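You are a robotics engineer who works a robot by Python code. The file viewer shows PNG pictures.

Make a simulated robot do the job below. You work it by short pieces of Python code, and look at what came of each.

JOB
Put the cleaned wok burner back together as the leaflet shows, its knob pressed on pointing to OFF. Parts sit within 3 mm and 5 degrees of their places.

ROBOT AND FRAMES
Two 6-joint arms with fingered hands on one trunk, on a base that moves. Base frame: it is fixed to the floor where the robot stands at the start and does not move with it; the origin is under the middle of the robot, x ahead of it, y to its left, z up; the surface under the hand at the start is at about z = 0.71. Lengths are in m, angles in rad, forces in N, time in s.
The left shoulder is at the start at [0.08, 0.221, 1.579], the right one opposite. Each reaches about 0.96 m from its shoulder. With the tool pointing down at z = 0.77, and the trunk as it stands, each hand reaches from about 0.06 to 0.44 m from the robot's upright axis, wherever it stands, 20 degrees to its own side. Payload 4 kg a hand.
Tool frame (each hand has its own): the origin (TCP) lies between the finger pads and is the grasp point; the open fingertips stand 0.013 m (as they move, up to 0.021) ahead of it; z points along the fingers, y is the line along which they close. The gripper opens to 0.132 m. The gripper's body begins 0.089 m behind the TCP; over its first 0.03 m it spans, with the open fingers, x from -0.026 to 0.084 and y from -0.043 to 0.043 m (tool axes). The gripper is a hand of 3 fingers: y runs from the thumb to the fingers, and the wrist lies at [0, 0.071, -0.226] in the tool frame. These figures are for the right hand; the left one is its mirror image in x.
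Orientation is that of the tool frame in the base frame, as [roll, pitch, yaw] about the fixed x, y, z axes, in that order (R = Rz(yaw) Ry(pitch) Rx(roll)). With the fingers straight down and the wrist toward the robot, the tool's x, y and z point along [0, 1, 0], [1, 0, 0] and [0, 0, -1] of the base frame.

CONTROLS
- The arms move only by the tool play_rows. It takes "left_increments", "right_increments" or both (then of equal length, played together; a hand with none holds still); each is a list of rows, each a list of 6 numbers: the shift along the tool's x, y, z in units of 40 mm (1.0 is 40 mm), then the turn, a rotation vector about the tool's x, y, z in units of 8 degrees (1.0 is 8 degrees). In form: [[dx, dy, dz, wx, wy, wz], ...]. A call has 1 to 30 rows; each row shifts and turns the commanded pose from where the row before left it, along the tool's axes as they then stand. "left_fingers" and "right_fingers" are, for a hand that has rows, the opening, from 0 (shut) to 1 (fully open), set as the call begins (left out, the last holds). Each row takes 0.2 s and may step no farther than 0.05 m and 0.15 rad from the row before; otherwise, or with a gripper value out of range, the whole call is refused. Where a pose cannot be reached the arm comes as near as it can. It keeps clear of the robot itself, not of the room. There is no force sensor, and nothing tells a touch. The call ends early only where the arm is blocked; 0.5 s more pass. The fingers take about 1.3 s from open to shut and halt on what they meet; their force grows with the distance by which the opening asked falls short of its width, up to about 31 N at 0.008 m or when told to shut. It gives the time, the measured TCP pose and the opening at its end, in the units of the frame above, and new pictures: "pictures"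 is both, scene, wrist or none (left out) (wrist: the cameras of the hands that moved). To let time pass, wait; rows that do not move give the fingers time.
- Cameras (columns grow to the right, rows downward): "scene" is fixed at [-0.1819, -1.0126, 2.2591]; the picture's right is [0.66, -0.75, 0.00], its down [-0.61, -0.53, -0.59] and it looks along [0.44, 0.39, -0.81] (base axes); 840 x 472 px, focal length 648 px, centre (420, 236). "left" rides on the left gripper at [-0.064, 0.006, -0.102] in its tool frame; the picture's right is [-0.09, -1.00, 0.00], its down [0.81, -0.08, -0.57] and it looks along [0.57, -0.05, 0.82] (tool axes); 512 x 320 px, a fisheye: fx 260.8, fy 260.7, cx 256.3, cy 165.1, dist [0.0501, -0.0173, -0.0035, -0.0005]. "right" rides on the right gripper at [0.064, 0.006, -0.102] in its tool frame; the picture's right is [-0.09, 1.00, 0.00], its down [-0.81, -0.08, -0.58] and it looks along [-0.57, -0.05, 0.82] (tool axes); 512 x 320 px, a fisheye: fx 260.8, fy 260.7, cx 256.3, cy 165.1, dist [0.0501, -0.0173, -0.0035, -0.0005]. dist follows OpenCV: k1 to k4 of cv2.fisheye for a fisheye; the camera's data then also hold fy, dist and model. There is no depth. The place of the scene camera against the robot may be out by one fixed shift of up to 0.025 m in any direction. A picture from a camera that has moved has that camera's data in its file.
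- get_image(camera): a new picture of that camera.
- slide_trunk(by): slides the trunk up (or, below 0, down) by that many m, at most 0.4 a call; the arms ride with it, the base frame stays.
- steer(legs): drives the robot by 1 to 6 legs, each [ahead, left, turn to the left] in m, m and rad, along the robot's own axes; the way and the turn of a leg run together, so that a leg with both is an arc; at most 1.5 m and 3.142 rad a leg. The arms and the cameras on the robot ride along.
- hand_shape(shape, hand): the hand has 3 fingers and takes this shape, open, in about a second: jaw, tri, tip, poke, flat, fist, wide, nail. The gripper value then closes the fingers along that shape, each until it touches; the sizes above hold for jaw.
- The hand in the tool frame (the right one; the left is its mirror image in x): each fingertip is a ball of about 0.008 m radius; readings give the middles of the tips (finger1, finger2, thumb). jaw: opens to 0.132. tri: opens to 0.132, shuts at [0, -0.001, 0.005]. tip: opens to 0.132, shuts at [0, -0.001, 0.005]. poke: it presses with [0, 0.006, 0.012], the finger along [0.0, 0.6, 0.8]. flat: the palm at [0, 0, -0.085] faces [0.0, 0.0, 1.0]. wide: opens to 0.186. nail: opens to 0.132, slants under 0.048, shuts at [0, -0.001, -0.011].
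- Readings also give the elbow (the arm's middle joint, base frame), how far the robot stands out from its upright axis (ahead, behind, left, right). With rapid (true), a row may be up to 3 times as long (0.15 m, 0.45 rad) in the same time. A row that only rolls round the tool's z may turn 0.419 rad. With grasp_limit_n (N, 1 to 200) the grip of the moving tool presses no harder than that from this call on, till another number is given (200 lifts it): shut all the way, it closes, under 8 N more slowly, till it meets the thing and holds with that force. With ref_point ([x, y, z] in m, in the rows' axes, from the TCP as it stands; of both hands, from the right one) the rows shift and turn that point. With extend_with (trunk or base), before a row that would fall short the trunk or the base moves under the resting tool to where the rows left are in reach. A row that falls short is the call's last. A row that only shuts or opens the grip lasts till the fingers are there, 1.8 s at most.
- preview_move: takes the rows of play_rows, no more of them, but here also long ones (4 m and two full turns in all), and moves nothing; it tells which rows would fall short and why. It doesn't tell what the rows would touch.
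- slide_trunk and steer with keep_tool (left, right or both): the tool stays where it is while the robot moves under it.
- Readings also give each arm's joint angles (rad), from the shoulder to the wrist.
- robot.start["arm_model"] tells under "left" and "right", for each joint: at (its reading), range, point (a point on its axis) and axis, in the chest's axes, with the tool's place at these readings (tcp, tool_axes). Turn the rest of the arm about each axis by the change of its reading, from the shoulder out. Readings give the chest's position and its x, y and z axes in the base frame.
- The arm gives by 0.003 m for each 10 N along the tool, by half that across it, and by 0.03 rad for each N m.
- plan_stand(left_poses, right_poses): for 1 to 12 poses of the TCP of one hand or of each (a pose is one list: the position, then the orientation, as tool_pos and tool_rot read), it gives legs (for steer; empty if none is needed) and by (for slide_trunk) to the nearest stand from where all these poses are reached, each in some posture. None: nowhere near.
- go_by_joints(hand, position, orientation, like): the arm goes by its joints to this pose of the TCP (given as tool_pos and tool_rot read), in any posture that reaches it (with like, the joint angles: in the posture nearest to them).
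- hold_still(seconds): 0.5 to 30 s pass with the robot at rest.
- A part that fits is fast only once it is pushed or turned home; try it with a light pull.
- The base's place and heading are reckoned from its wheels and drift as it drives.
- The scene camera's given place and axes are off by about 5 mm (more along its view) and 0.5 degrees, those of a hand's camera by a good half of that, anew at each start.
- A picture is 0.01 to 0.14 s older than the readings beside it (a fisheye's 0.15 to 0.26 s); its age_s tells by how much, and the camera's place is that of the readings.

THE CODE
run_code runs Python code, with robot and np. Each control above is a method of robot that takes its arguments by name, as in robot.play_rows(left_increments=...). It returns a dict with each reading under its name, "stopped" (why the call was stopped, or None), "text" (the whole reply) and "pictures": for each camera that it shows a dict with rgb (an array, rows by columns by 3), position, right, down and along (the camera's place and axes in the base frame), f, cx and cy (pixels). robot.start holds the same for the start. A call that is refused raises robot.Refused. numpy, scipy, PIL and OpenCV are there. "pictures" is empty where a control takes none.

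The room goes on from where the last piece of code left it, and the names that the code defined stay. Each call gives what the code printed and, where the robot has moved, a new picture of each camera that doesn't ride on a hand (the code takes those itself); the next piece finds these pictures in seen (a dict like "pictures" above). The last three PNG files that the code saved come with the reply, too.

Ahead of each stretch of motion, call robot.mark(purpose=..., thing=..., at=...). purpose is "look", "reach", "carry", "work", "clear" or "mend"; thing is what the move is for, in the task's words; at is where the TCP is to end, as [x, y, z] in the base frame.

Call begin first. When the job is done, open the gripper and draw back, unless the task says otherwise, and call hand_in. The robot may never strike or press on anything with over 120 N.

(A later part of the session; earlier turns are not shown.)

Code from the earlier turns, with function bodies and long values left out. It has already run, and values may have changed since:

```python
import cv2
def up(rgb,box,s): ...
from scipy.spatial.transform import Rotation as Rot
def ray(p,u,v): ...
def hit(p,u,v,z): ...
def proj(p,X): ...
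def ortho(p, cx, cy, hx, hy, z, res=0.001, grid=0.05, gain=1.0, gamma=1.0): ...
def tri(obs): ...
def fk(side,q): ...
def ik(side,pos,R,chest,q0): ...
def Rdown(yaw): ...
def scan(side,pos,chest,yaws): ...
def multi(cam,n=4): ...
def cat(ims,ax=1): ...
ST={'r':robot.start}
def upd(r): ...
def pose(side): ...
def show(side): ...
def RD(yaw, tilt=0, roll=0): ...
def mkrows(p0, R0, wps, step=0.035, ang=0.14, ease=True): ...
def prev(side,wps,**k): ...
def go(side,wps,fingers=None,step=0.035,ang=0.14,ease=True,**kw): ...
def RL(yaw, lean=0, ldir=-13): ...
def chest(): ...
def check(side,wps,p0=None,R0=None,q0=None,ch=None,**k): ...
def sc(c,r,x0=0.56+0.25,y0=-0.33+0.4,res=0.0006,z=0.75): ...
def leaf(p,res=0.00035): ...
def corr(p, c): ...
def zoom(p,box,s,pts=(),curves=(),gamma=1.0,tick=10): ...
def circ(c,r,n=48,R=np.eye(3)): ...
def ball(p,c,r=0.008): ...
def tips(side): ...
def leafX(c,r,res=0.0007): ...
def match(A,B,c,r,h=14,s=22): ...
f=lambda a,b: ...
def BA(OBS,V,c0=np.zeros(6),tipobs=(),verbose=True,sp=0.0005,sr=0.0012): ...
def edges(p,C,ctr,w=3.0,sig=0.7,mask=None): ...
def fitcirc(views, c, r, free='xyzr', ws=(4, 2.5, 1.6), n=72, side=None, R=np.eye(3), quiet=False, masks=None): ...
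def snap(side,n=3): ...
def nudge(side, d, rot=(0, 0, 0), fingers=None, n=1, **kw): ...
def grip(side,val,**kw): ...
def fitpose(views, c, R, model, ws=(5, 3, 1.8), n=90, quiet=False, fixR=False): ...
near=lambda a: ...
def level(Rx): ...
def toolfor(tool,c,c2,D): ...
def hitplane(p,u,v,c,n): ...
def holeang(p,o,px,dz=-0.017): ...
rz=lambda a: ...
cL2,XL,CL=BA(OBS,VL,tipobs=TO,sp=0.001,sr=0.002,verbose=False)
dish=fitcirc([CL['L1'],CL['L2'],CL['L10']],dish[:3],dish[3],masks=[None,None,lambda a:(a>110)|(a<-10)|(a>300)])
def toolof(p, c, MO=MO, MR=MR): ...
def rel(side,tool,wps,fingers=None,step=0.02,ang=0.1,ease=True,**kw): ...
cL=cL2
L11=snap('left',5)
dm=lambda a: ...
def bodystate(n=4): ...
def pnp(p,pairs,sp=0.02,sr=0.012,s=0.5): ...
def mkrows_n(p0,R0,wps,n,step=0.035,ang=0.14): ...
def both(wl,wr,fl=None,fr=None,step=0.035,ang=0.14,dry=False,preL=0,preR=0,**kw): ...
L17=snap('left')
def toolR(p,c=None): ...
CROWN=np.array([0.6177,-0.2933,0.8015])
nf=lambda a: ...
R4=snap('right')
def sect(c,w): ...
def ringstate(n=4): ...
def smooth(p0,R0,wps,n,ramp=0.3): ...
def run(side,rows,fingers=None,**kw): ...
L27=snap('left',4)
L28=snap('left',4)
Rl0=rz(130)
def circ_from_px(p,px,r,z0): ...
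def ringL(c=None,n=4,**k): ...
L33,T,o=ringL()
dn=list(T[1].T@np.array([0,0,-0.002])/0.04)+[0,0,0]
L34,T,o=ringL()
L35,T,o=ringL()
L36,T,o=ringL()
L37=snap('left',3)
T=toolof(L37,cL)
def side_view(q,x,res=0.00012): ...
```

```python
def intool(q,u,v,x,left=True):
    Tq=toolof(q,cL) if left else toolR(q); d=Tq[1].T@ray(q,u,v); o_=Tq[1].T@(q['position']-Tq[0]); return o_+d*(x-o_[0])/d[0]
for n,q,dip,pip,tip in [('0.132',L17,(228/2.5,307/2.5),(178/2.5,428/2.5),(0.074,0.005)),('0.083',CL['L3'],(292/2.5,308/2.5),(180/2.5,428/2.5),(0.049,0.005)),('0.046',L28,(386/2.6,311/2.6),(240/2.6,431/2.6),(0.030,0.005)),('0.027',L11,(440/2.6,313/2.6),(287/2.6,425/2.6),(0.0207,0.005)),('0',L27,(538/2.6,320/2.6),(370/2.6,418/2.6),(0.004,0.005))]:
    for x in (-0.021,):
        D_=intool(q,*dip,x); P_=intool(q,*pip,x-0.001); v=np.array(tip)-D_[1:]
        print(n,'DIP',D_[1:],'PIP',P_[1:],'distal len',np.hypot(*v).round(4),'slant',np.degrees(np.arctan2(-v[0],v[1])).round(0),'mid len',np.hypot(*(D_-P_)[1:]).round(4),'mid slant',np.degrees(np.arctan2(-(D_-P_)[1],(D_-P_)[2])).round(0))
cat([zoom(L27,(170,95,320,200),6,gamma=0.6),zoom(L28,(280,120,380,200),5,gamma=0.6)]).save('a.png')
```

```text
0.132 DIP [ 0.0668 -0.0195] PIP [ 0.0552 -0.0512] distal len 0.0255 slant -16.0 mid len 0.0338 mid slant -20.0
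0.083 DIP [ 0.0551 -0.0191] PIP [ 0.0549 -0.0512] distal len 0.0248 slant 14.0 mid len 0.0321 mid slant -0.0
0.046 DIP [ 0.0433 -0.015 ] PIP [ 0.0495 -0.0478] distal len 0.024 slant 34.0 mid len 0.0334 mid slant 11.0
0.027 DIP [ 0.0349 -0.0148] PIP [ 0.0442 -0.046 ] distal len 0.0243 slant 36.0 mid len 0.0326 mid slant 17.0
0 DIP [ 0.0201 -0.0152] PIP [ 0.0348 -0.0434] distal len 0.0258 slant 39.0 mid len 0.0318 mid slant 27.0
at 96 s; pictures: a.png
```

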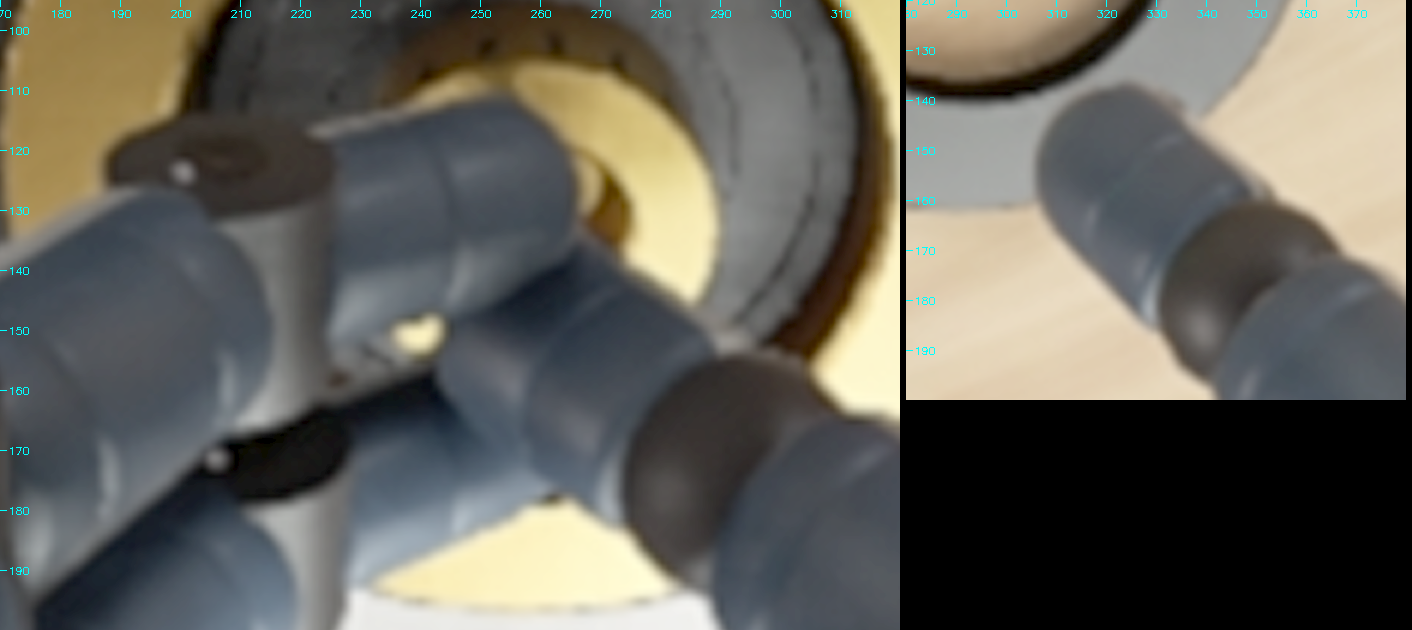

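```python
c=circ_from_px(L37,[(739/2.6,350/2.6),(1031/2.6,340/2.6),(905/2.6,231/2.6),(790/2.6,275/2.6),(990/2.6,430/2.6)],0.0306,0.72); print(c)
o=fitpose([L37],c,Rl0,[(-0.0017,0.0529,sect(-30,75)),(0,0.0306,sect(-10,75))],ws=(5,3,1.6)); ring=o[0].copy()
E=[]
for q,px in [(L17,[(20/2.5,362/2.5),(230/2.5,152/2.5),(500/2.5,8/2.5)]),(L28,[(110/2.6,395/2.6),(300/2.6,190/2.6),(530/2.6,8/2.6)]),(L37,[(100/2.6,222/2.6),(200/2.6,90/2.6),(275/2.6,5/2.6)])]:
    for u,v in px: E.append(hit(q,u,v,0.7097))
nrm=np.array([np.cos(np.radians(-12.7)),np.sin(np.radians(-12.7)),0]); print(np.array(E),np.array(E)@nrm,'ring',ring@nrm)
cat([ortho(q,0.54,0.16,0.1,0.12,0.7097,0.0004,0.02,gamma=0.8) for q in (L17,L37)]).save('a.png')
q=check('left',[(pose('left')[0]+[0,0,0.018],pose('left')[1]),((0.61,0.15,0.755),RD(5)),((ring[0],ring[1],0.745),RD(50)),((ring[0],ring[1],0.723),RD(50)),((0.525,0.15,0.723),RD(50))])
check('left',[((0.535,0.14,0.735),RD(45)),((0.58,0.0,0.775),RD(15)),((0.595,-0.08,0.81),RD(0)),((0.618,-0.293,0.825),RD(-30)),((0.618,-0.293,0.80),RD(-30))],(0.525,0.15,0.723),RD(50),q)
```

```text
[0.6196 0.1541 0.7166]
pose [0.6177 0.1539 0.722 ] axis [0.0022 0.0109 0.9999] tilt deg 0.63 med 0.17 78
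[[ 0.4352 -0.1138  0.7097]
 [ 0.4644  0.0582  0.7097]
 [ 0.4906  0.1542  0.7097]
 [ 0.4311 -0.0927  0.7097]
 [ 0.4642  0.0436  0.7097]
 [ 0.486   0.1312  0.7097]
 [ 0.4687  0.0549  0.7097]
 [ 0.4791  0.0997  0.7097]
 [ 0.4843  0.1237  0.7097]] [0.4496 0.4403 0.4447 0.441  0.4433 0.4453 0.4451 0.4455 0.4453] ring 0.5687648454651147
18 0.69 0.84 0.99 0.94 0.85 0.77 0.68 0.60 0.53 0.46 0.39 0.34 0.28 0.24 0.30 0.27 0.26 0.26 | q [ 0.38 -0.02  0.    1.3  -0.52 -1.75 -0.83]
16 0.25 0.23 0.21 0.20 0.20 0.19 0.17 0.16 0.16 0.17 0.19 0.22 0.26 0.30 0.36 0.42 | q [-0.64  0.48  0.    0.84 -0.65 -1.59 -1.16]
at 96 s; pictures: a.png
```

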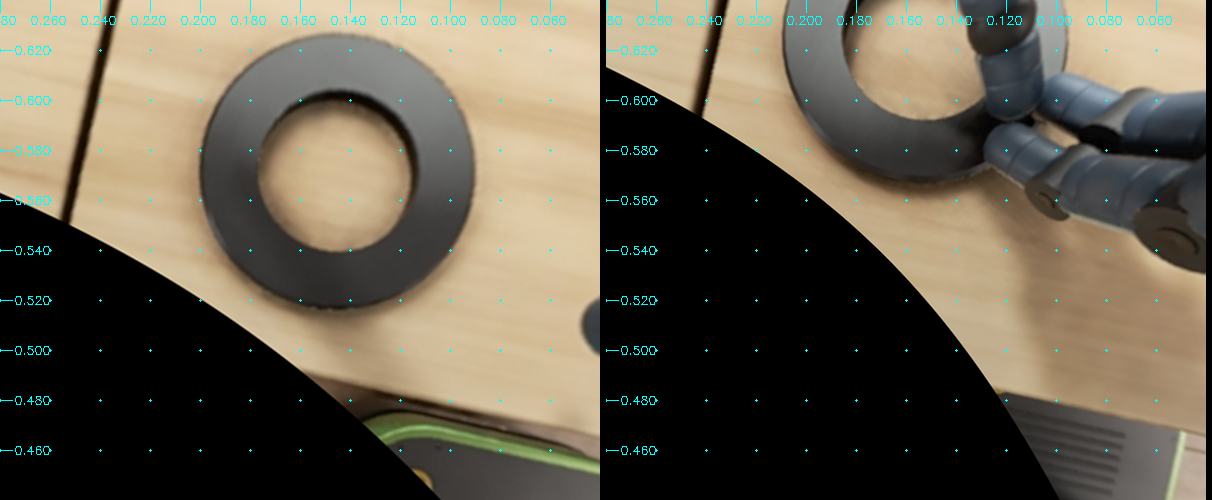

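```python
robot.mark(purpose='mend',thing='black outer ring cap',at=[ring[0],ring[1],0.7235])
nudge('left',[0,0,0.016],n=2)
L38=snap('left',3); T=toolof(L38,cL)
o=fitpose([L38],ring,Rl0,[(-0.0017,0.0529,sect(-30,75)),(0,0.0306,sect(-10,75))],ws=(7,5,3,1.6),fixR=True); ring=o[0].copy()
Rg=RD(50,0,-0.6); Pg=np.array([ring[0],ring[1],0.7232])
run('left',smooth(*T,[(Pg+[-0.008,-0.008,0.03],RD(5)),(Pg+[0,0,0.02],Rg),(Pg,Rg)],21,ramp=0.2),fingers=0.89)
Rl0=rz(230)
L39,T,o=ringL()
zoom(L39,(0,0,512,320),2.5,curves=o[2],gamma=0.7,tick=20).save('a.png')
```

```text
left [0.5856 0.125  0.7452] [178.65  -0.17 -49.73] w 0.0 q [0.339, -0.169, 0.0, 1.524, -0.483, -0.82, -2.325] chest [0.1125, -0.1546, 1.4589] t 97.1
  moved mm [-1.2  0.8 17.5]
pose [0.6175 0.1539 0.7215] axis [0. 0. 1.] tilt deg 0.0 med 0.17 78
left [0.6194 0.154  0.7232] [179.51  -0.17  49.79] w 0.1174 q [0.361, 0.255, 0.0, 0.956, -0.501, -1.695, -0.782] chest [0.1125, -0.1532, 1.4589] t 101.8
pose [0.6156 0.1547 0.7193] axis [0.0004 0.0025 1.    ] tilt deg 0.14 med 0.19 109
in tool [-0.0008 -0.0039  0.0044] top z at thumb/fingers [0.004, 0.0047] tips [[-0.0115, 0.0657, 0.005], [0.0122, 0.0666, 0.0051], [0.0003, -0.0676, 0.0045]]
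at 102 s; pictures: scene, a.png
```

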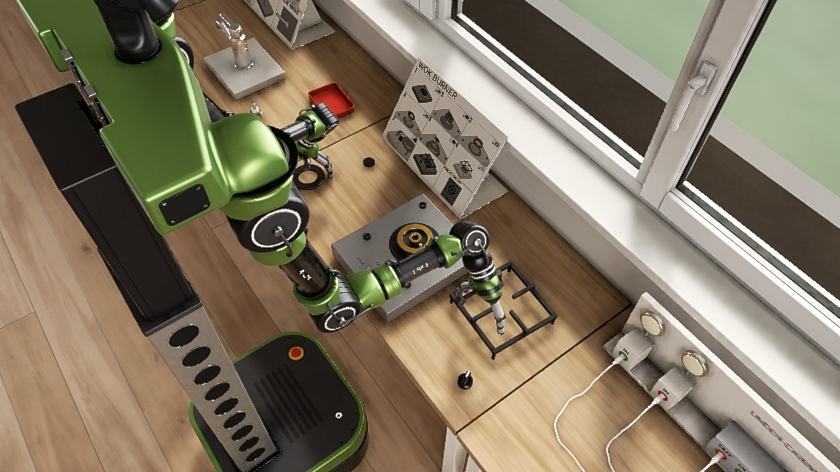

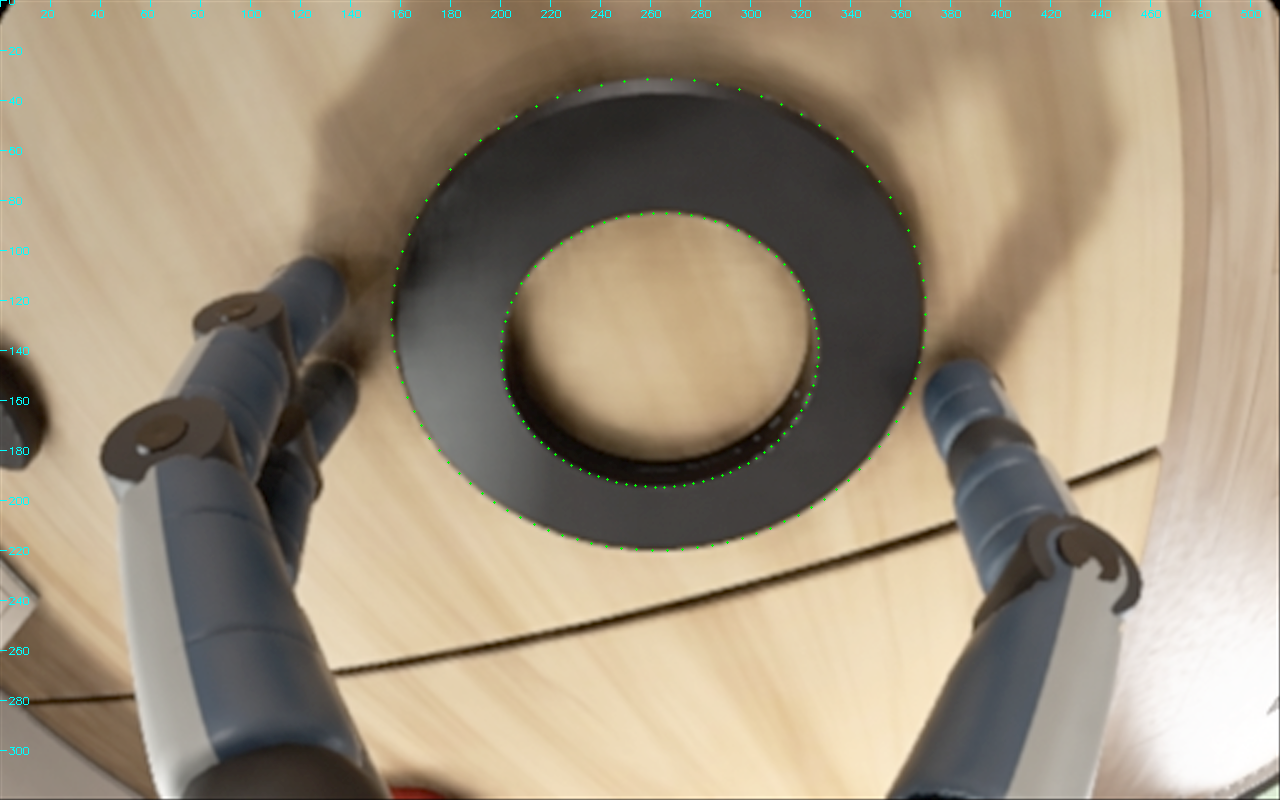

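```python
print('edge check',hit(L39,1183/2.5,200/2.5,0.7097)@nrm,hit(L39,1160/2.5,460/2.5,0.7097)@nrm)
dirn=np.array([np.cos(np.radians(163)),np.sin(np.radians(163)),0])
L_=(T[0]@nrm-0.4875)/(-dirn@nrm); print(L_)
pe=T[0]+dirn*L_+[0,0,-0.0004]
robot.mark(purpose='mend',thing='black outer ring cap',at=list(pe))
first=[[0,-0.0015/0.04,0,0,0,0]]*2+[[0.]*6]*2
run('left',first+smooth(T[0]+T[1]@np.array([0,-0.003,0]),T[1],[(pe,T[1])],11,ramp=0.3),fingers=0.73,grasp_limit_n=7)
L40,T,o=ringL()
print('ring inside edge by',o[0]@nrm-0.4453)
zoom(L40,(0,0,512,320),2.5,curves=o[2]+[np.array([nrm*0.4453+np.array([-nrm[1],nrm[0],0])*s_+[0,0,0.7097] for s_ in np.arange(0.2,0.4,0.005)])],gamma=0.7,tick=20).save('a.png')
```

```text
edge check 0.4440244375847731 0.4445865526785542
0.08310155766895268
left [0.5396 0.1776 0.7242] [179.34  -0.17  49.96] w 0.1026 q [0.461, 0.028, 0.0, 1.251, -0.545, -1.7, -0.897] chest [0.112, -0.1535, 1.4589] t 105.2
pose [0.5399 0.1798 0.7196] axis [-0.0039  0.002   1.    ] tilt deg 0.25 med 0.16 109
in tool [0.0002 0.0002 0.0037] top z at thumb/fingers [0.0033, 0.0042] tips [[-0.0113, 0.059, 0.0068], [0.0116, 0.0597, 0.0064], [-0.0006, -0.0577, 0.0055]]
ring inside edge by 0.041819702377475065
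at 105 s; pictures: scene, a.png
```

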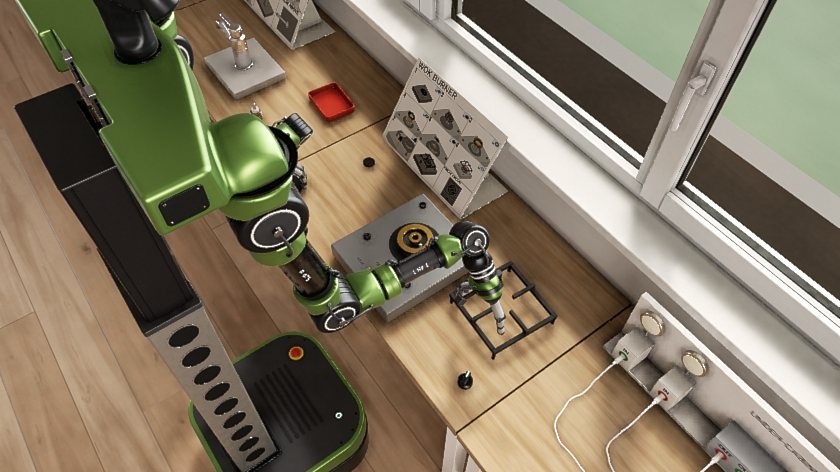

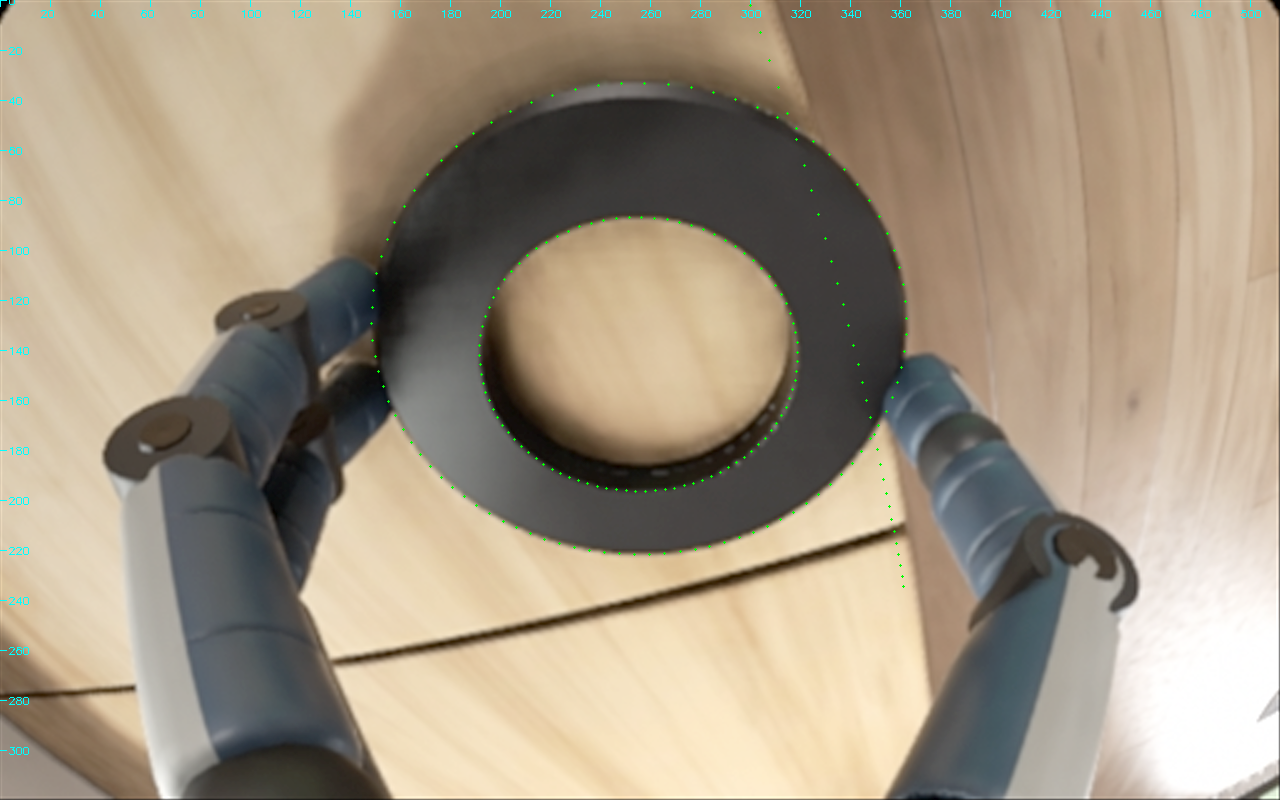

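```python
nudge('left',dirn*0.0055,n=2)
p,R=pose('left')
Rn=R@Rot.from_euler('x',-1.9,degrees=True).as_matrix()
piv=np.array([0,0.06,0.005]); pn=p+R@piv-Rn@piv+[0,0,-0.002]
rel('left',(p,R),[(p,R),(pn,Rn)],fingers=0.86,step=0.0012,ang=0.012,ease=False)
L41,T,o=ringL()
zoom(L41,(100,20,440,260),3.5,curves=o[2],gamma=0.7,tick=20).save('a.png')
```

```text
left [0.5337 0.1795 0.7235] [179.34  -0.06  49.96] w 0.1027 q [0.469, 0.012, 0.0, 1.269, -0.548, -1.698, -0.906] chest [0.114, -0.1524, 1.4586] t 106.0
  moved mm [-5.9  1.9 -0.7]
left [0.5337 0.1802 0.7209] [176.99  -0.06  49.96] w 0.113 q [0.49, 0.002, 0.0, 1.276, -0.525, -1.663, -0.92] chest [0.1123, -0.1526, 1.4584] t 107.3
  asked [-0.1  0.1 -4. ] read [ 0.   0.7 -2.6]
pose [0.5335 0.1806 0.7206] axis [-0.0055  0.0015  1.    ] tilt deg 0.33 med 0.19 108
in tool [0.0002 0.0013 0.0002] top z at thumb/fingers [-0.0023, 0.0026] tips [[-0.0124, 0.0638, 0.0046], [0.0115, 0.0656, 0.0051], [0.0005, -0.0631, 0.0045]]
at 107 s; pictures: scene, a.png
```

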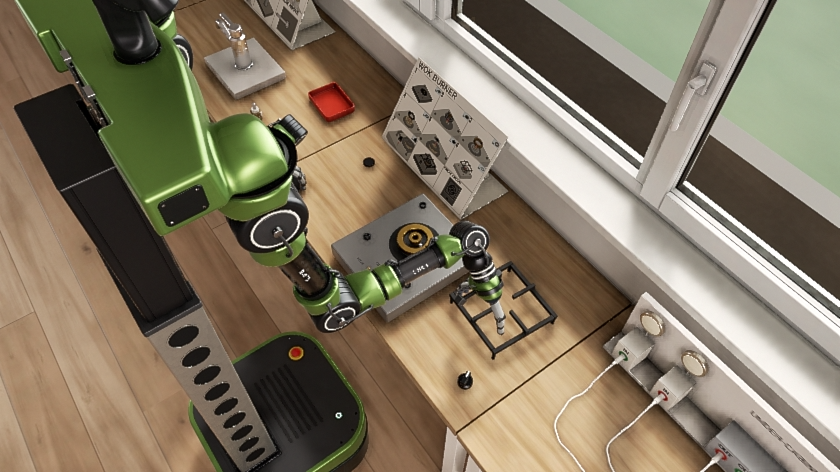

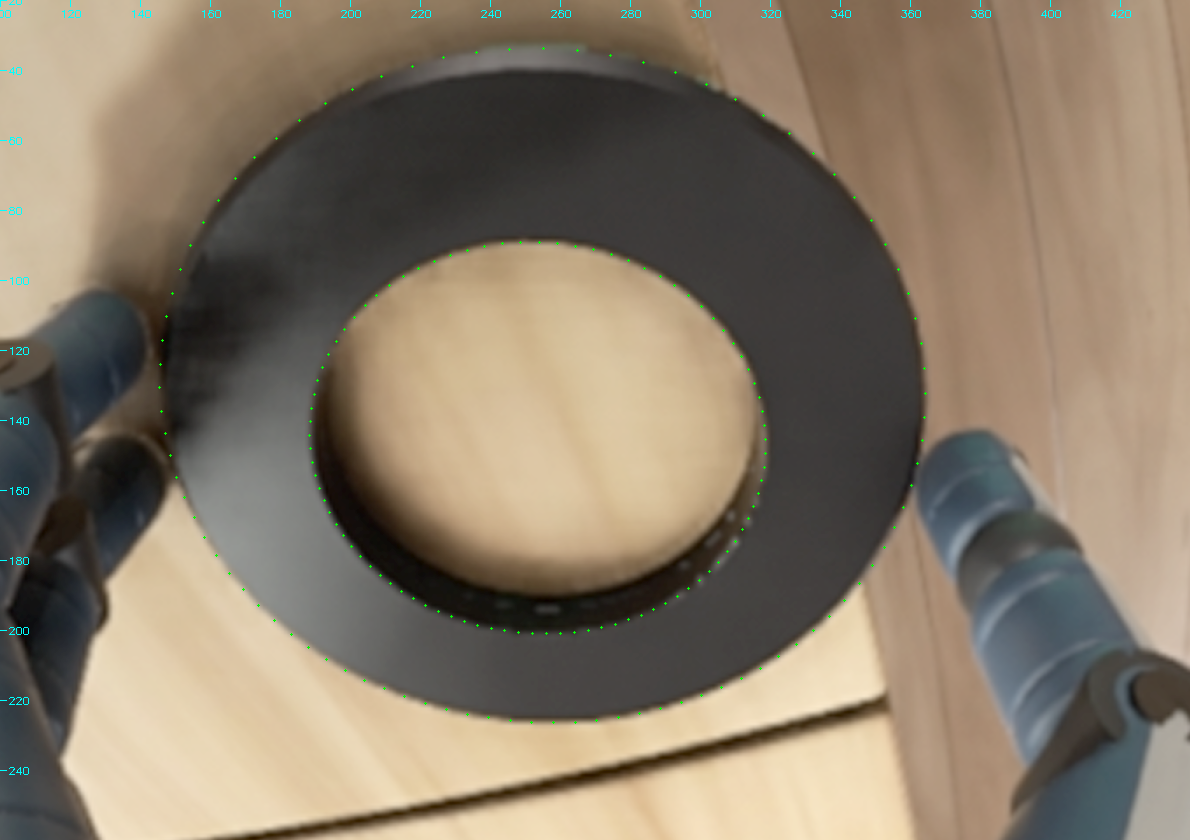

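```python
upd(robot.play_rows(left_increments=[[0.]*6]*5,left_fingers=0.68,grasp_limit_n=11)); show('left')
L42,T,o=ringL()
robot.mark(purpose='carry',thing='black outer ring cap',at=[0.618,-0.293,0.806])
run('left',smooth(*T,[(T[0]+[0.001,0,0.007],T[1]),(T[0]+[0.022,-0.025,0.014],T[1])],9,ramp=0.3))
L43,T,o=ringL()
zoom(L43,(100,20,440,260),3.5,curves=o[2],gamma=0.7,tick=20).save('a.png')
```

```text
left [0.5338 0.1787 0.719 ] [176.76   0.    49.79] w 0.0986 q [0.49, 0.0, 0.0, 1.279, -0.522, -1.66, -0.922] chest [0.1129, -0.1533, 1.4606] t 109.2
pose [0.5348 0.1807 0.7214] axis [-0.0021  0.0011  1.    ] tilt deg 0.13 med 0.17 109
in tool [0.0004 0.0008 0.0001] top z at thumb/fingers [-0.0028, 0.0029] tips [[-0.0119, 0.0593, 0.0053], [0.012, 0.0588, 0.0046], [0.0, -0.0564, 0.0045]]
left [0.5562 0.1564 0.7319] [177.5    0.    49.73] w 0.0978 q [0.408, 0.033, 0.0, 1.279, -0.503, -1.735, -0.869] chest [0.1133, -0.1528, 1.4605] t 111.4
pose [0.5558 0.1587 0.732 ] axis [ 0.005  -0.0129  0.9999] tilt deg 0.8 med 0.19 109
in tool [0.0004 0.     0.0001] top z at thumb/fingers [-0.0029, 0.0032] tips [[-0.0115, 0.0581, 0.005], [0.0116, 0.0582, 0.0046], [0.0003, -0.0582, 0.0042]]
at 111 s; pictures: scene, a.png
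```

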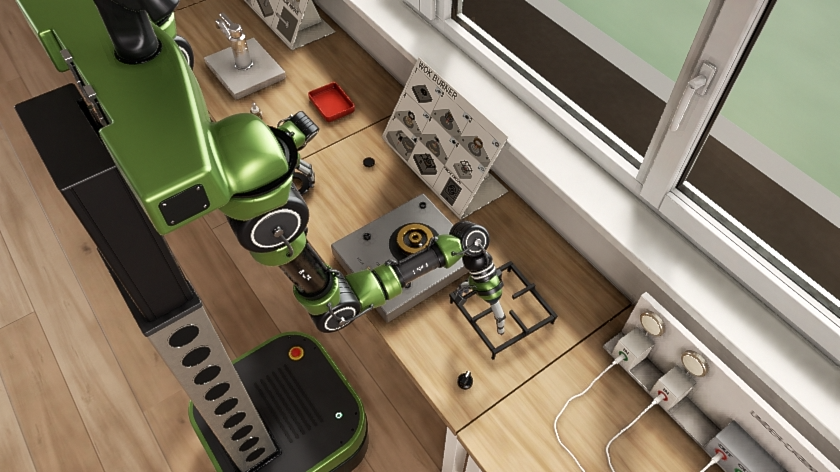

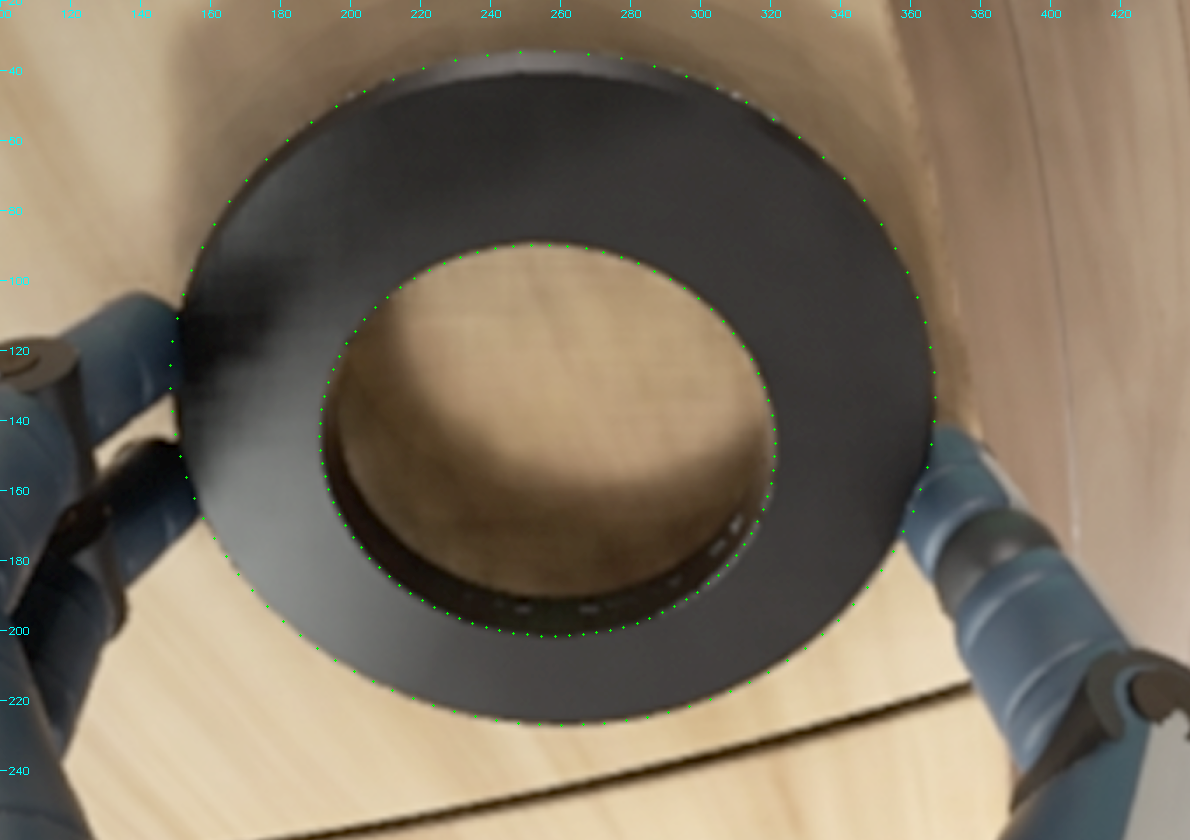

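```python
cin=T[1].T@(o[0]-T[0]); Rin=T[1].T@o[1]
Rlev=level(o[1])@T[1]
run('left',smooth(*T,[((0.588,0.0,0.745),rz(-30)@Rlev)],16,ramp=0.3))
Rl0=rz(200); L44,T,o=ringL(cin)
c2=T[1].T@(o[0]-T[0])
if abs(c2[2]-cin[2])<0.0007 and ST['r']['left_grip_width']>0.095:
    Rt=rz(-75)@Rlev
    run('left',smooth(*T,[((0.594,-0.045,0.795),rz(-42)@Rlev),((0.602,-0.13,0.819),rz(-55)@Rlev),((0.618,-0.293,0.821),Rt)],28,ramp=0.25))
    Rl0=rz(155); L45,T,o=ringL(cin)
    zoom(L45,(0,0,512,320),2.6,curves=o[2]+[circ(dish[:3],dish[3]),circ(CROWN,0.0169)],gamma=0.7,tick=20).save('a.png')
else: zoom(L44,(100,20,440,260),3.5,curves=o[2],gamma=0.7,tick=20).save('a.png')
```

```text
left [ 0.5887 -0.0025  0.746 ] [176.76   0.52  19.94] w 0.0978 q [-0.051, 0.059, 0.0, 1.292, -0.513, -1.737, -0.944] chest [0.1134, -0.1536, 1.4598] t 114.9
pose [ 0.5891 -0.0022  0.7457] axis [-0.0024 -0.0015  1.    ] tilt deg 0.16 med 0.19 109
in tool [ 0.0005 -0.      0.0001] top z at thumb/fingers [-0.003, 0.0033] tips [[-0.0115, 0.0581, 0.005], [0.0116, 0.0582, 0.0046], [0.0003, -0.0582, 0.0042]]
left [ 0.6178 -0.2927  0.8209] [176.99   0.17 -25.38] w 0.0978 q [-0.618, 0.44, 0.0, 0.993, -0.592, -1.689, -1.173] chest [0.1134, -0.155, 1.4591] t 121.6
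pose [ 0.6163 -0.2932  0.8228] axis [-0.0111 -0.0113  0.9999] tilt deg 0.91 med 0.2 108
in tool [0.0007 0.0001 0.0002] top z at thumb/fingers [-0.0036, 0.0039] tips [[-0.0115, 0.0581, 0.005], [0.0116, 0.0582, 0.0046], [0.0003, -0.0582, 0.0042]]
at 122 s; pictures: scene, a.png
```

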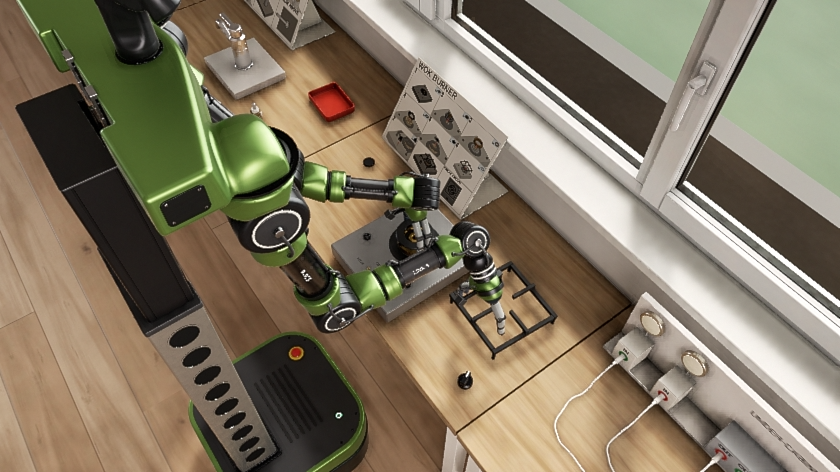

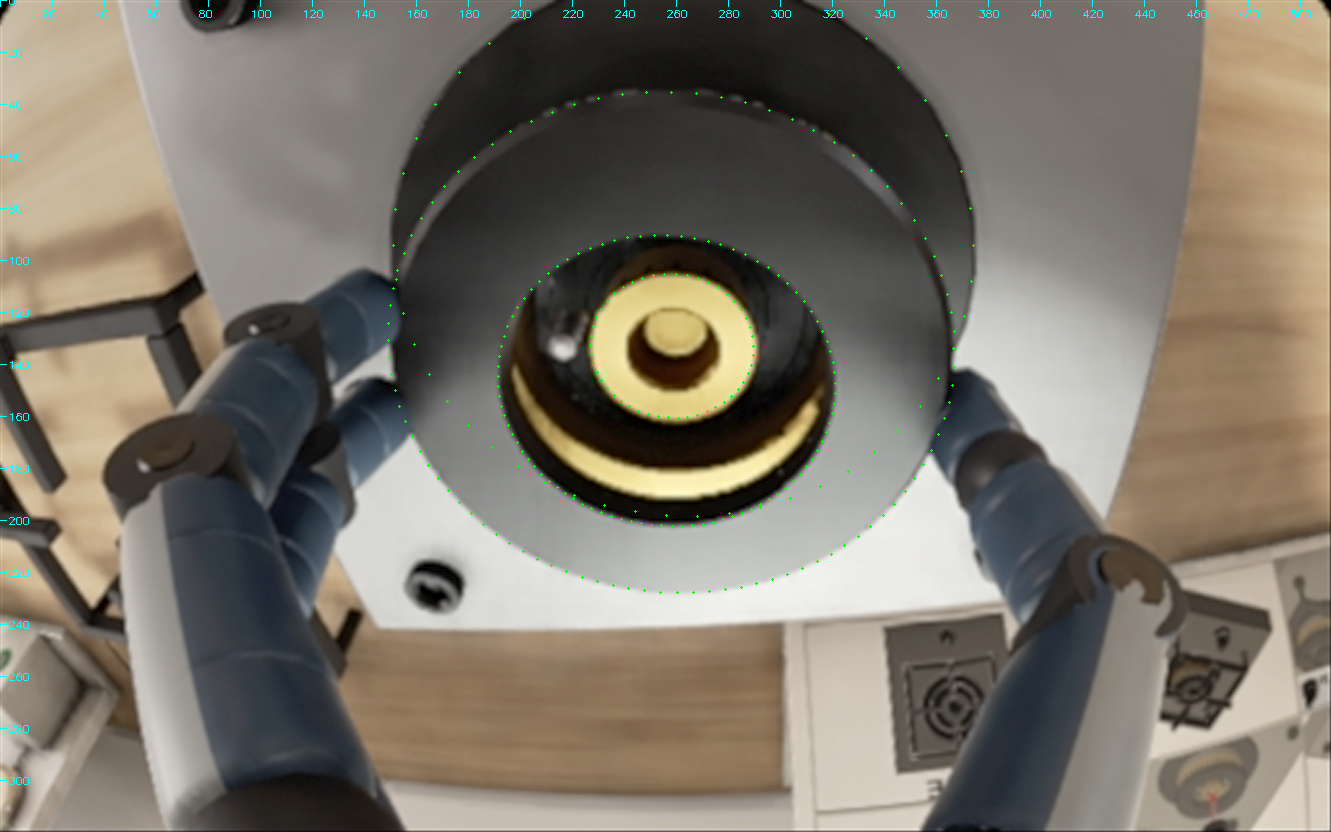

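```python
def crownL(q,c=CROWN):
    return fitpose([q],c,Rl0,[(0,0.0169,None),(-0.0313,0.0742,lambda a:sect(48,22)(a)|sect(-48,22)(a))],ws=(6,4,2),fixR=True)
b=crownL(L45); print('ring-crown mm',((o[0]-b[0])*1e3).round(1))
pt,Rt=toolfor(T,o[0],b[0]+[0,0,0.0085],Rot.from_rotvec(0.6*Rot.from_matrix(level(o[1])).as_rotvec()).as_matrix())
run('left',smooth(*T,[(pt+[0,0,0.007],Rt),(pt,Rt)],5,ramp=0.3))
L46,T,o=ringL(cin); b=crownL(L46,b[0]); print('ring-crown mm',((o[0]-b[0])*1e3).round(1))
zoom(L46,(110,0,410,250),3.5,curves=o[2]+b[2],gamma=0.7,tick=20).save('a.png')
```

```text
pose [ 0.6173 -0.2928  0.8032] axis [-0.  0.  1.] tilt deg 0.0 med 0.19 113
ring-crown mm [-1.  -0.4 19.6]
left [ 0.6164 -0.2931  0.8107] [176.53   0.57 -25.32] w 0.0978 q [-0.614, 0.452, 0.0, 0.941, -0.583, -1.655, -1.157] chest [0.1134, -0.155, 1.4591] t 123.0
pose [ 0.6184 -0.2924  0.8115] axis [-0.0041 -0.0051  1.    ] tilt deg 0.37 med 0.21 107
in tool [0.0007 0.0001 0.0002] top z at thumb/fingers [-0.0035, 0.004] tips [[-0.0115, 0.0581, 0.005], [0.0116, 0.0582, 0.0046], [0.0003, -0.0582, 0.0042]]
pose [ 0.6193 -0.2938  0.8016] axis [-0.  0.  1.] tilt deg 0.0 med 0.21 114
ring-crown mm [-1.   1.3  9.9]
at 123 s; pictures: scene, a.png
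```

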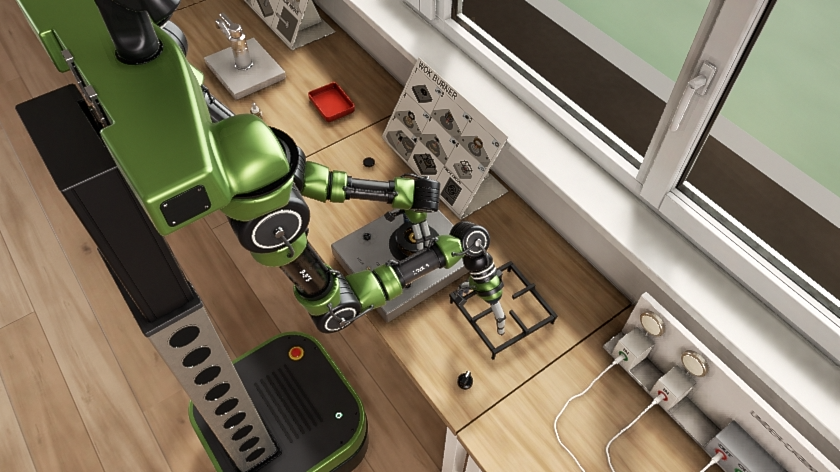

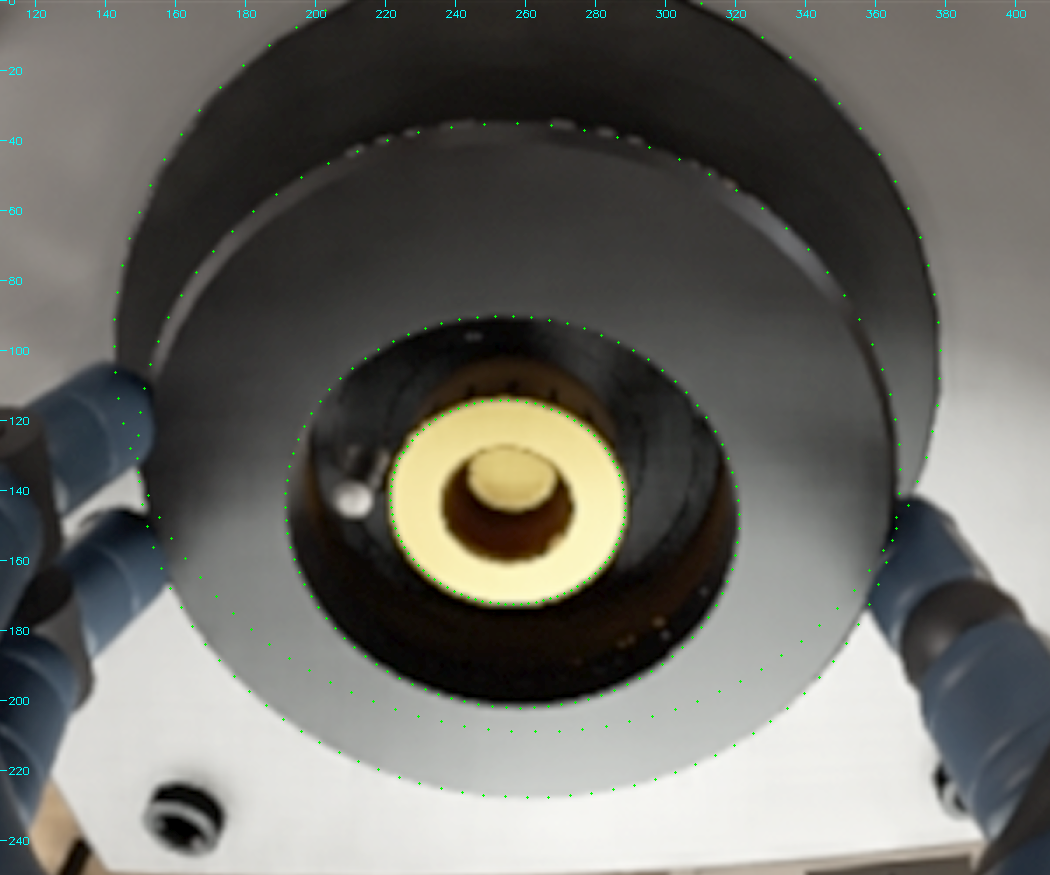

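```python
d=b[0]-o[0]; d[2]=0
rel('left',T,[(T[0]+d+[0,0,-0.001],T[1]),(T[0]+d+[0,0,-0.009],T[1])],step=0.0022,ease=False)
L47,T,o=ringL(cin); b=crownL(L47,b[0]); print('ring-crown mm',((o[0]-b[0])*1e3).round(1))
zoom(L47,(110,0,410,250),3.5,curves=o[2]+b[2],gamma=0.7,tick=20).save('a.png')
```

```text
left [ 0.6166 -0.2945  0.8032] [176.36   0.57 -25.38] w 0.0975 q [-0.614, 0.469, 0.0, 0.888, -0.579, -1.625, -1.136] chest [0.1132, -0.1549, 1.4592] t 124.3
  asked [ 1.  -1.3 -9. ] read [ 0.2 -1.4 -7.5]
pose [ 0.6192 -0.2943  0.8022] axis [ 0.0033 -0.0029  1.    ] tilt deg 0.25 med 0.21 108
in tool [ 0.0007 -0.      0.    ] top z at thumb/fingers [-0.0035, 0.0036] tips [[-0.0128, 0.0571, 0.0049], [0.0116, 0.0582, 0.0046], [0.0003, -0.0582, 0.0042]]
pose [ 0.6192 -0.2937  0.8007] axis [-0.  0.  1.] tilt deg 0.0 med 0.2 113
ring-crown mm [-0.  -0.6  1.5]
at 124 s; pictures: scene, a.png
```

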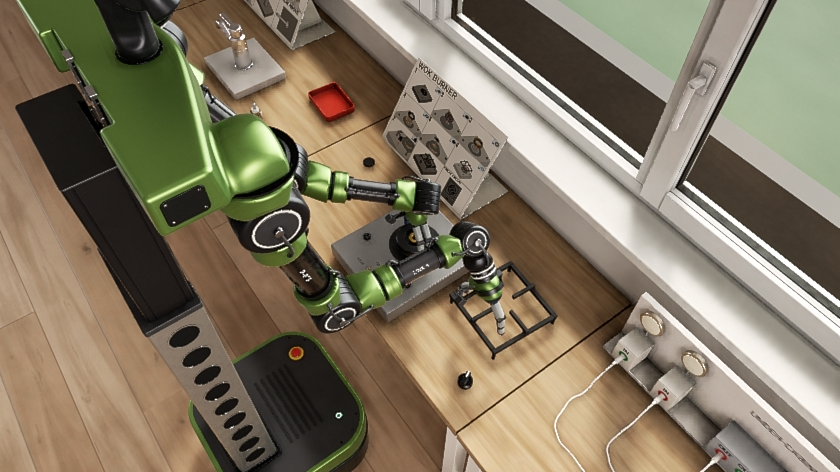

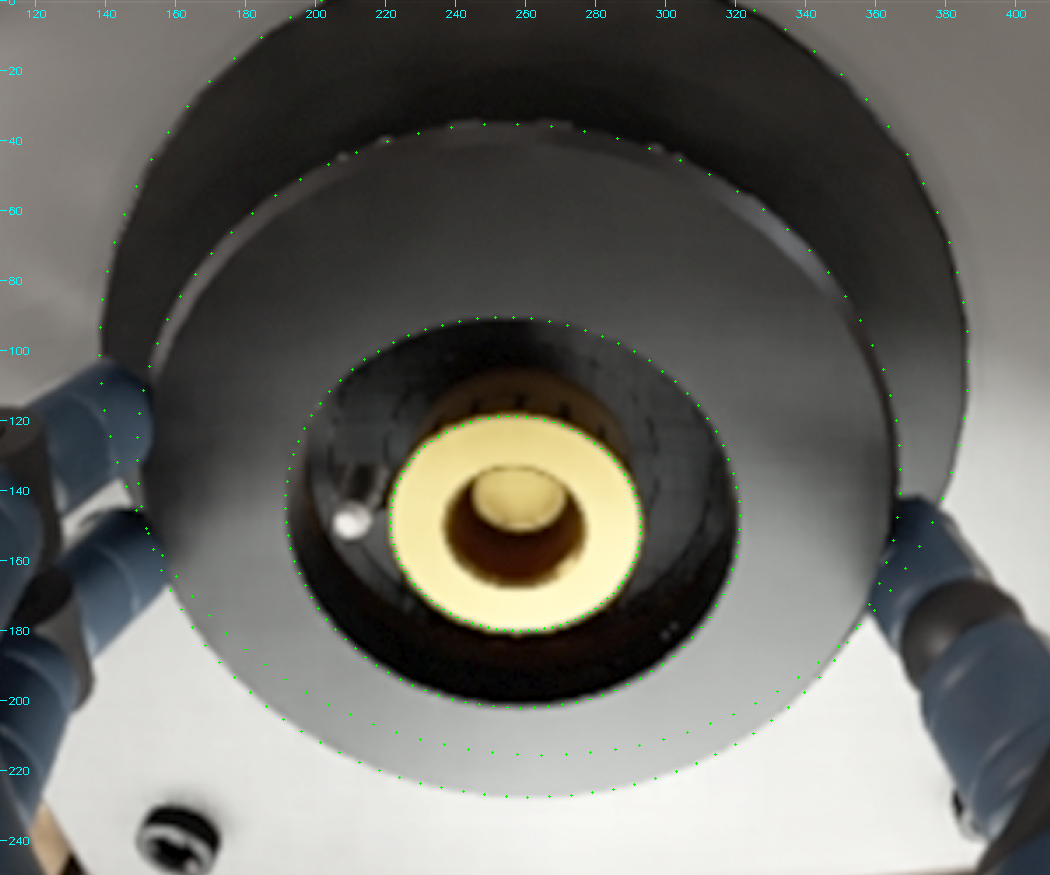

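```python
robot.mark(purpose='clear',thing='black outer ring cap',at=[0.625,-0.27,0.84])
grip('left',0.92)
L48,T,o=ringL(cin); b=crownL(L48,b[0]); print('ring-crown mm',((o[0]-b[0])*1e3).round(1))
CAP=np.array([0.7856,0.0515,0.7236])
robot.mark(purpose='reach',thing='small inner cap',at=list(CAP))
p,R=pose('left')
wp=[(p+[0.002,0.004,0.03],R),((0.66,-0.19,0.845),RD(-38)),((0.745,-0.02,0.815),RD(-55)),(CAP+[-0.003,0,0.045],RD(-60))]
check('left',wp+[(CAP,RD(-60))])
rows=smooth(p,R,wp,19,ramp=0.25)
run('left',rows[:5]); run('left',rows[5:],fingers=0.42)
L49=snap('left',4)
zoom(L49,(0,0,512,320),2.6,curves=[circ(CAP,0.0186)],gamma=0.7,tick=20).save('a.png')
```

```text
left [ 0.6166 -0.2949  0.802 ] [176.47   0.46 -25.27] w 0.1191 q [-0.616, 0.469, 0.0, 0.885, -0.581, -1.625, -1.134] chest [0.1132, -0.155, 1.4591] t 125.4
  tips [[-0.0117, 0.0692, 0.0048], [0.012, 0.0681, 0.0045], [-0.0003, -0.0701, 0.0046]]
pose [ 0.6185 -0.2937  0.8032] axis [ 0.0033 -0.0009  1.    ] tilt deg 0.2 med 0.22 108
in tool [ 0.0014 -0.0002 -0.0012] top z at thumb/fingers [-0.0045, 0.0021] tips [[-0.0117, 0.0692, 0.0048], [0.012, 0.0681, 0.0045], [-0.0003, -0.0701, 0.0046]]
pose [ 0.6186 -0.293   0.802 ] axis [-0. -0.  1.] tilt deg 0.0 med 0.2 113
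ring-crown mm [-0.1 -0.8  1.2]
15 0.34 0.31 0.35 0.40 0.47 0.55 0.64 0.73 0.82 0.91 0.84 0.79 0.74 0.72 0.57 | q [ 0.16  0.47  0.    0.61 -0.7  -0.59 -2.06]
left [ 0.6374 -0.2489  0.8399] [177.9   0.  -31.8] w 0.1194 q [-0.541, 0.349, 0.0, 1.185, -0.649, -1.663, -1.386] chest [0.1131, -0.1548, 1.4592] t 127.1
left [0.7852 0.0518 0.7657] [179.68   0.   -60.1 ] w 0.0553 q [0.157, 0.363, 0.0, 0.934, -0.531, -0.763, -2.272] chest [0.1144, -0.1546, 1.4593] t 130.3
at 130 s; pictures: scene, a.png
```

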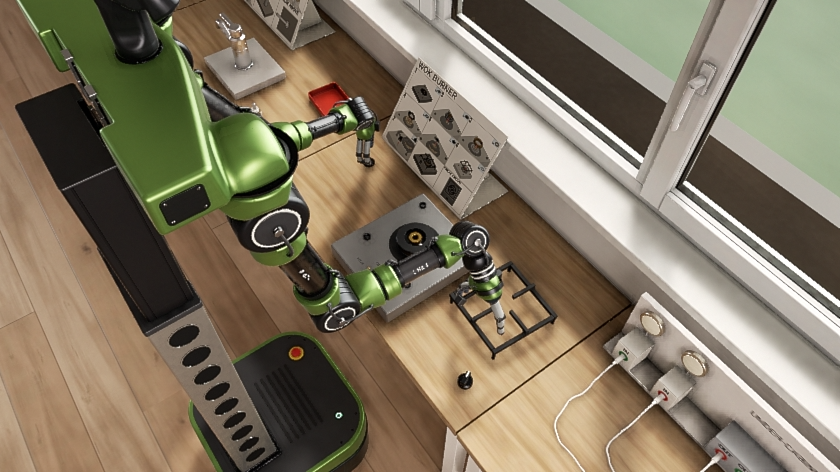

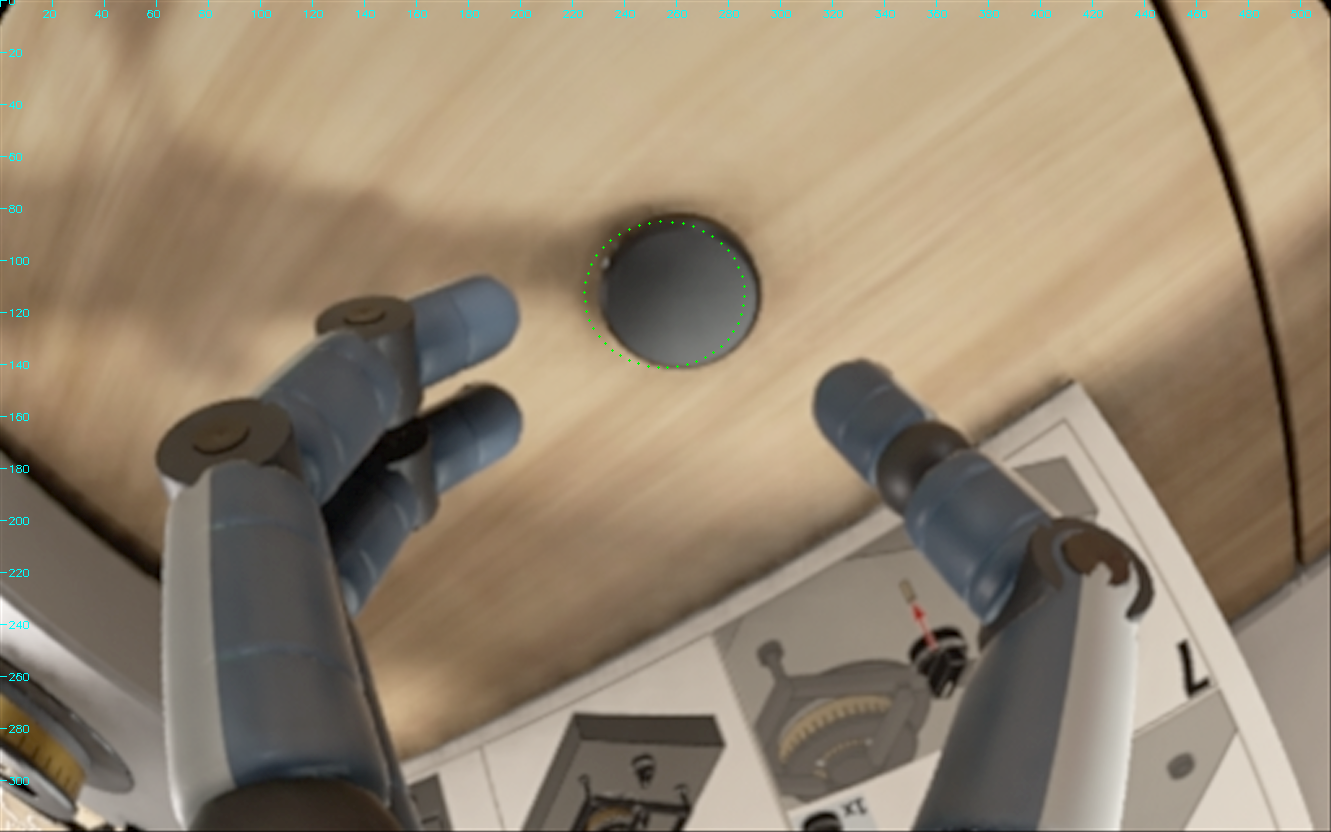

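```python
T=toolof(L49,cL)
c=circ_from_px(L49,[(231,113),(292.7,114),(262,141.5),(240,133),(284,133)],0.0186,0.722); print(c)
k=fitcirc([L49],c,0.0186,free='xyz',side='far',ws=(3,2))
kk=fitcirc([L49,CL['L2'],L17,L28],k[:3],0.0186,side='far',ws=(4,2))
kb=fitcirc([L49],[k[0],k[1],k[2]-0.006],0.0186,free='z',masks=[sect(120,50)],ws=(3,2))
Rg=RD(-60); Pg=np.array([k[0],k[1],0.7255])-Rg@np.array([0,0.001,0])
run('left',smooth(*T,[(Pg+[0,0,0.018],Rg),(Pg,Rg)],6,ramp=0.4),fingers=0.38)
L50=snap('left',4); T=toolof(L50,cL)
k2=fitcirc([L50],k[:3],0.0186,free='xyz',side='far',ws=(7,4,2)); print('in tool',T[1].T@(k2[:3]-T[0]),T[0],ST['r']['left_fingertips'])
k3=fitcirc([L50],[k2[0],k2[1],k2[2]-0.006],0.0186,free='z',masks=[sect(120,50)],ws=(3,2))
cat([zoom(L50,(170,85,350,205),5,curves=[circ(x[:3],x[3]) for x in (k2,k3)],gamma=0.55),zoom(L28,(330,235,372,270),10,gamma=0.55)]).save('a.png')
```

```text
[0.7888 0.0538 0.7239]
circle [0.788  0.0546 0.7266 0.0186] n [42] med 0.17
circle [0.7892 0.0528 0.7217 0.0193] n [42, 42, 42, 41] med 0.28
circle [0.788  0.0546 0.7201 0.0186] n [20] med 0.1
left [0.7888 0.0544 0.725 ] [-179.91   -0.34  -60.1 ] w 0.0508 q [0.164, 0.459, 0.0, 0.644, -0.672, -0.59, -2.094] chest [0.1146, -0.1546, 1.4593] t 132.6
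circle [0.7855 0.0539 0.7256 0.0186] n [41] med 0.14
in tool [-0.0006  0.0025 -0.0006] [0.7879 0.0546 0.725 ] [[-0.0124, 0.0335, 0.0043], [0.0118, 0.0326, 0.0049], [0.0001, -0.0345, 0.0041]]
circle [0.7855 0.0539 0.7199 0.0186] n [17] med 0.2
at 133 s; pictures: scene, a.png
```

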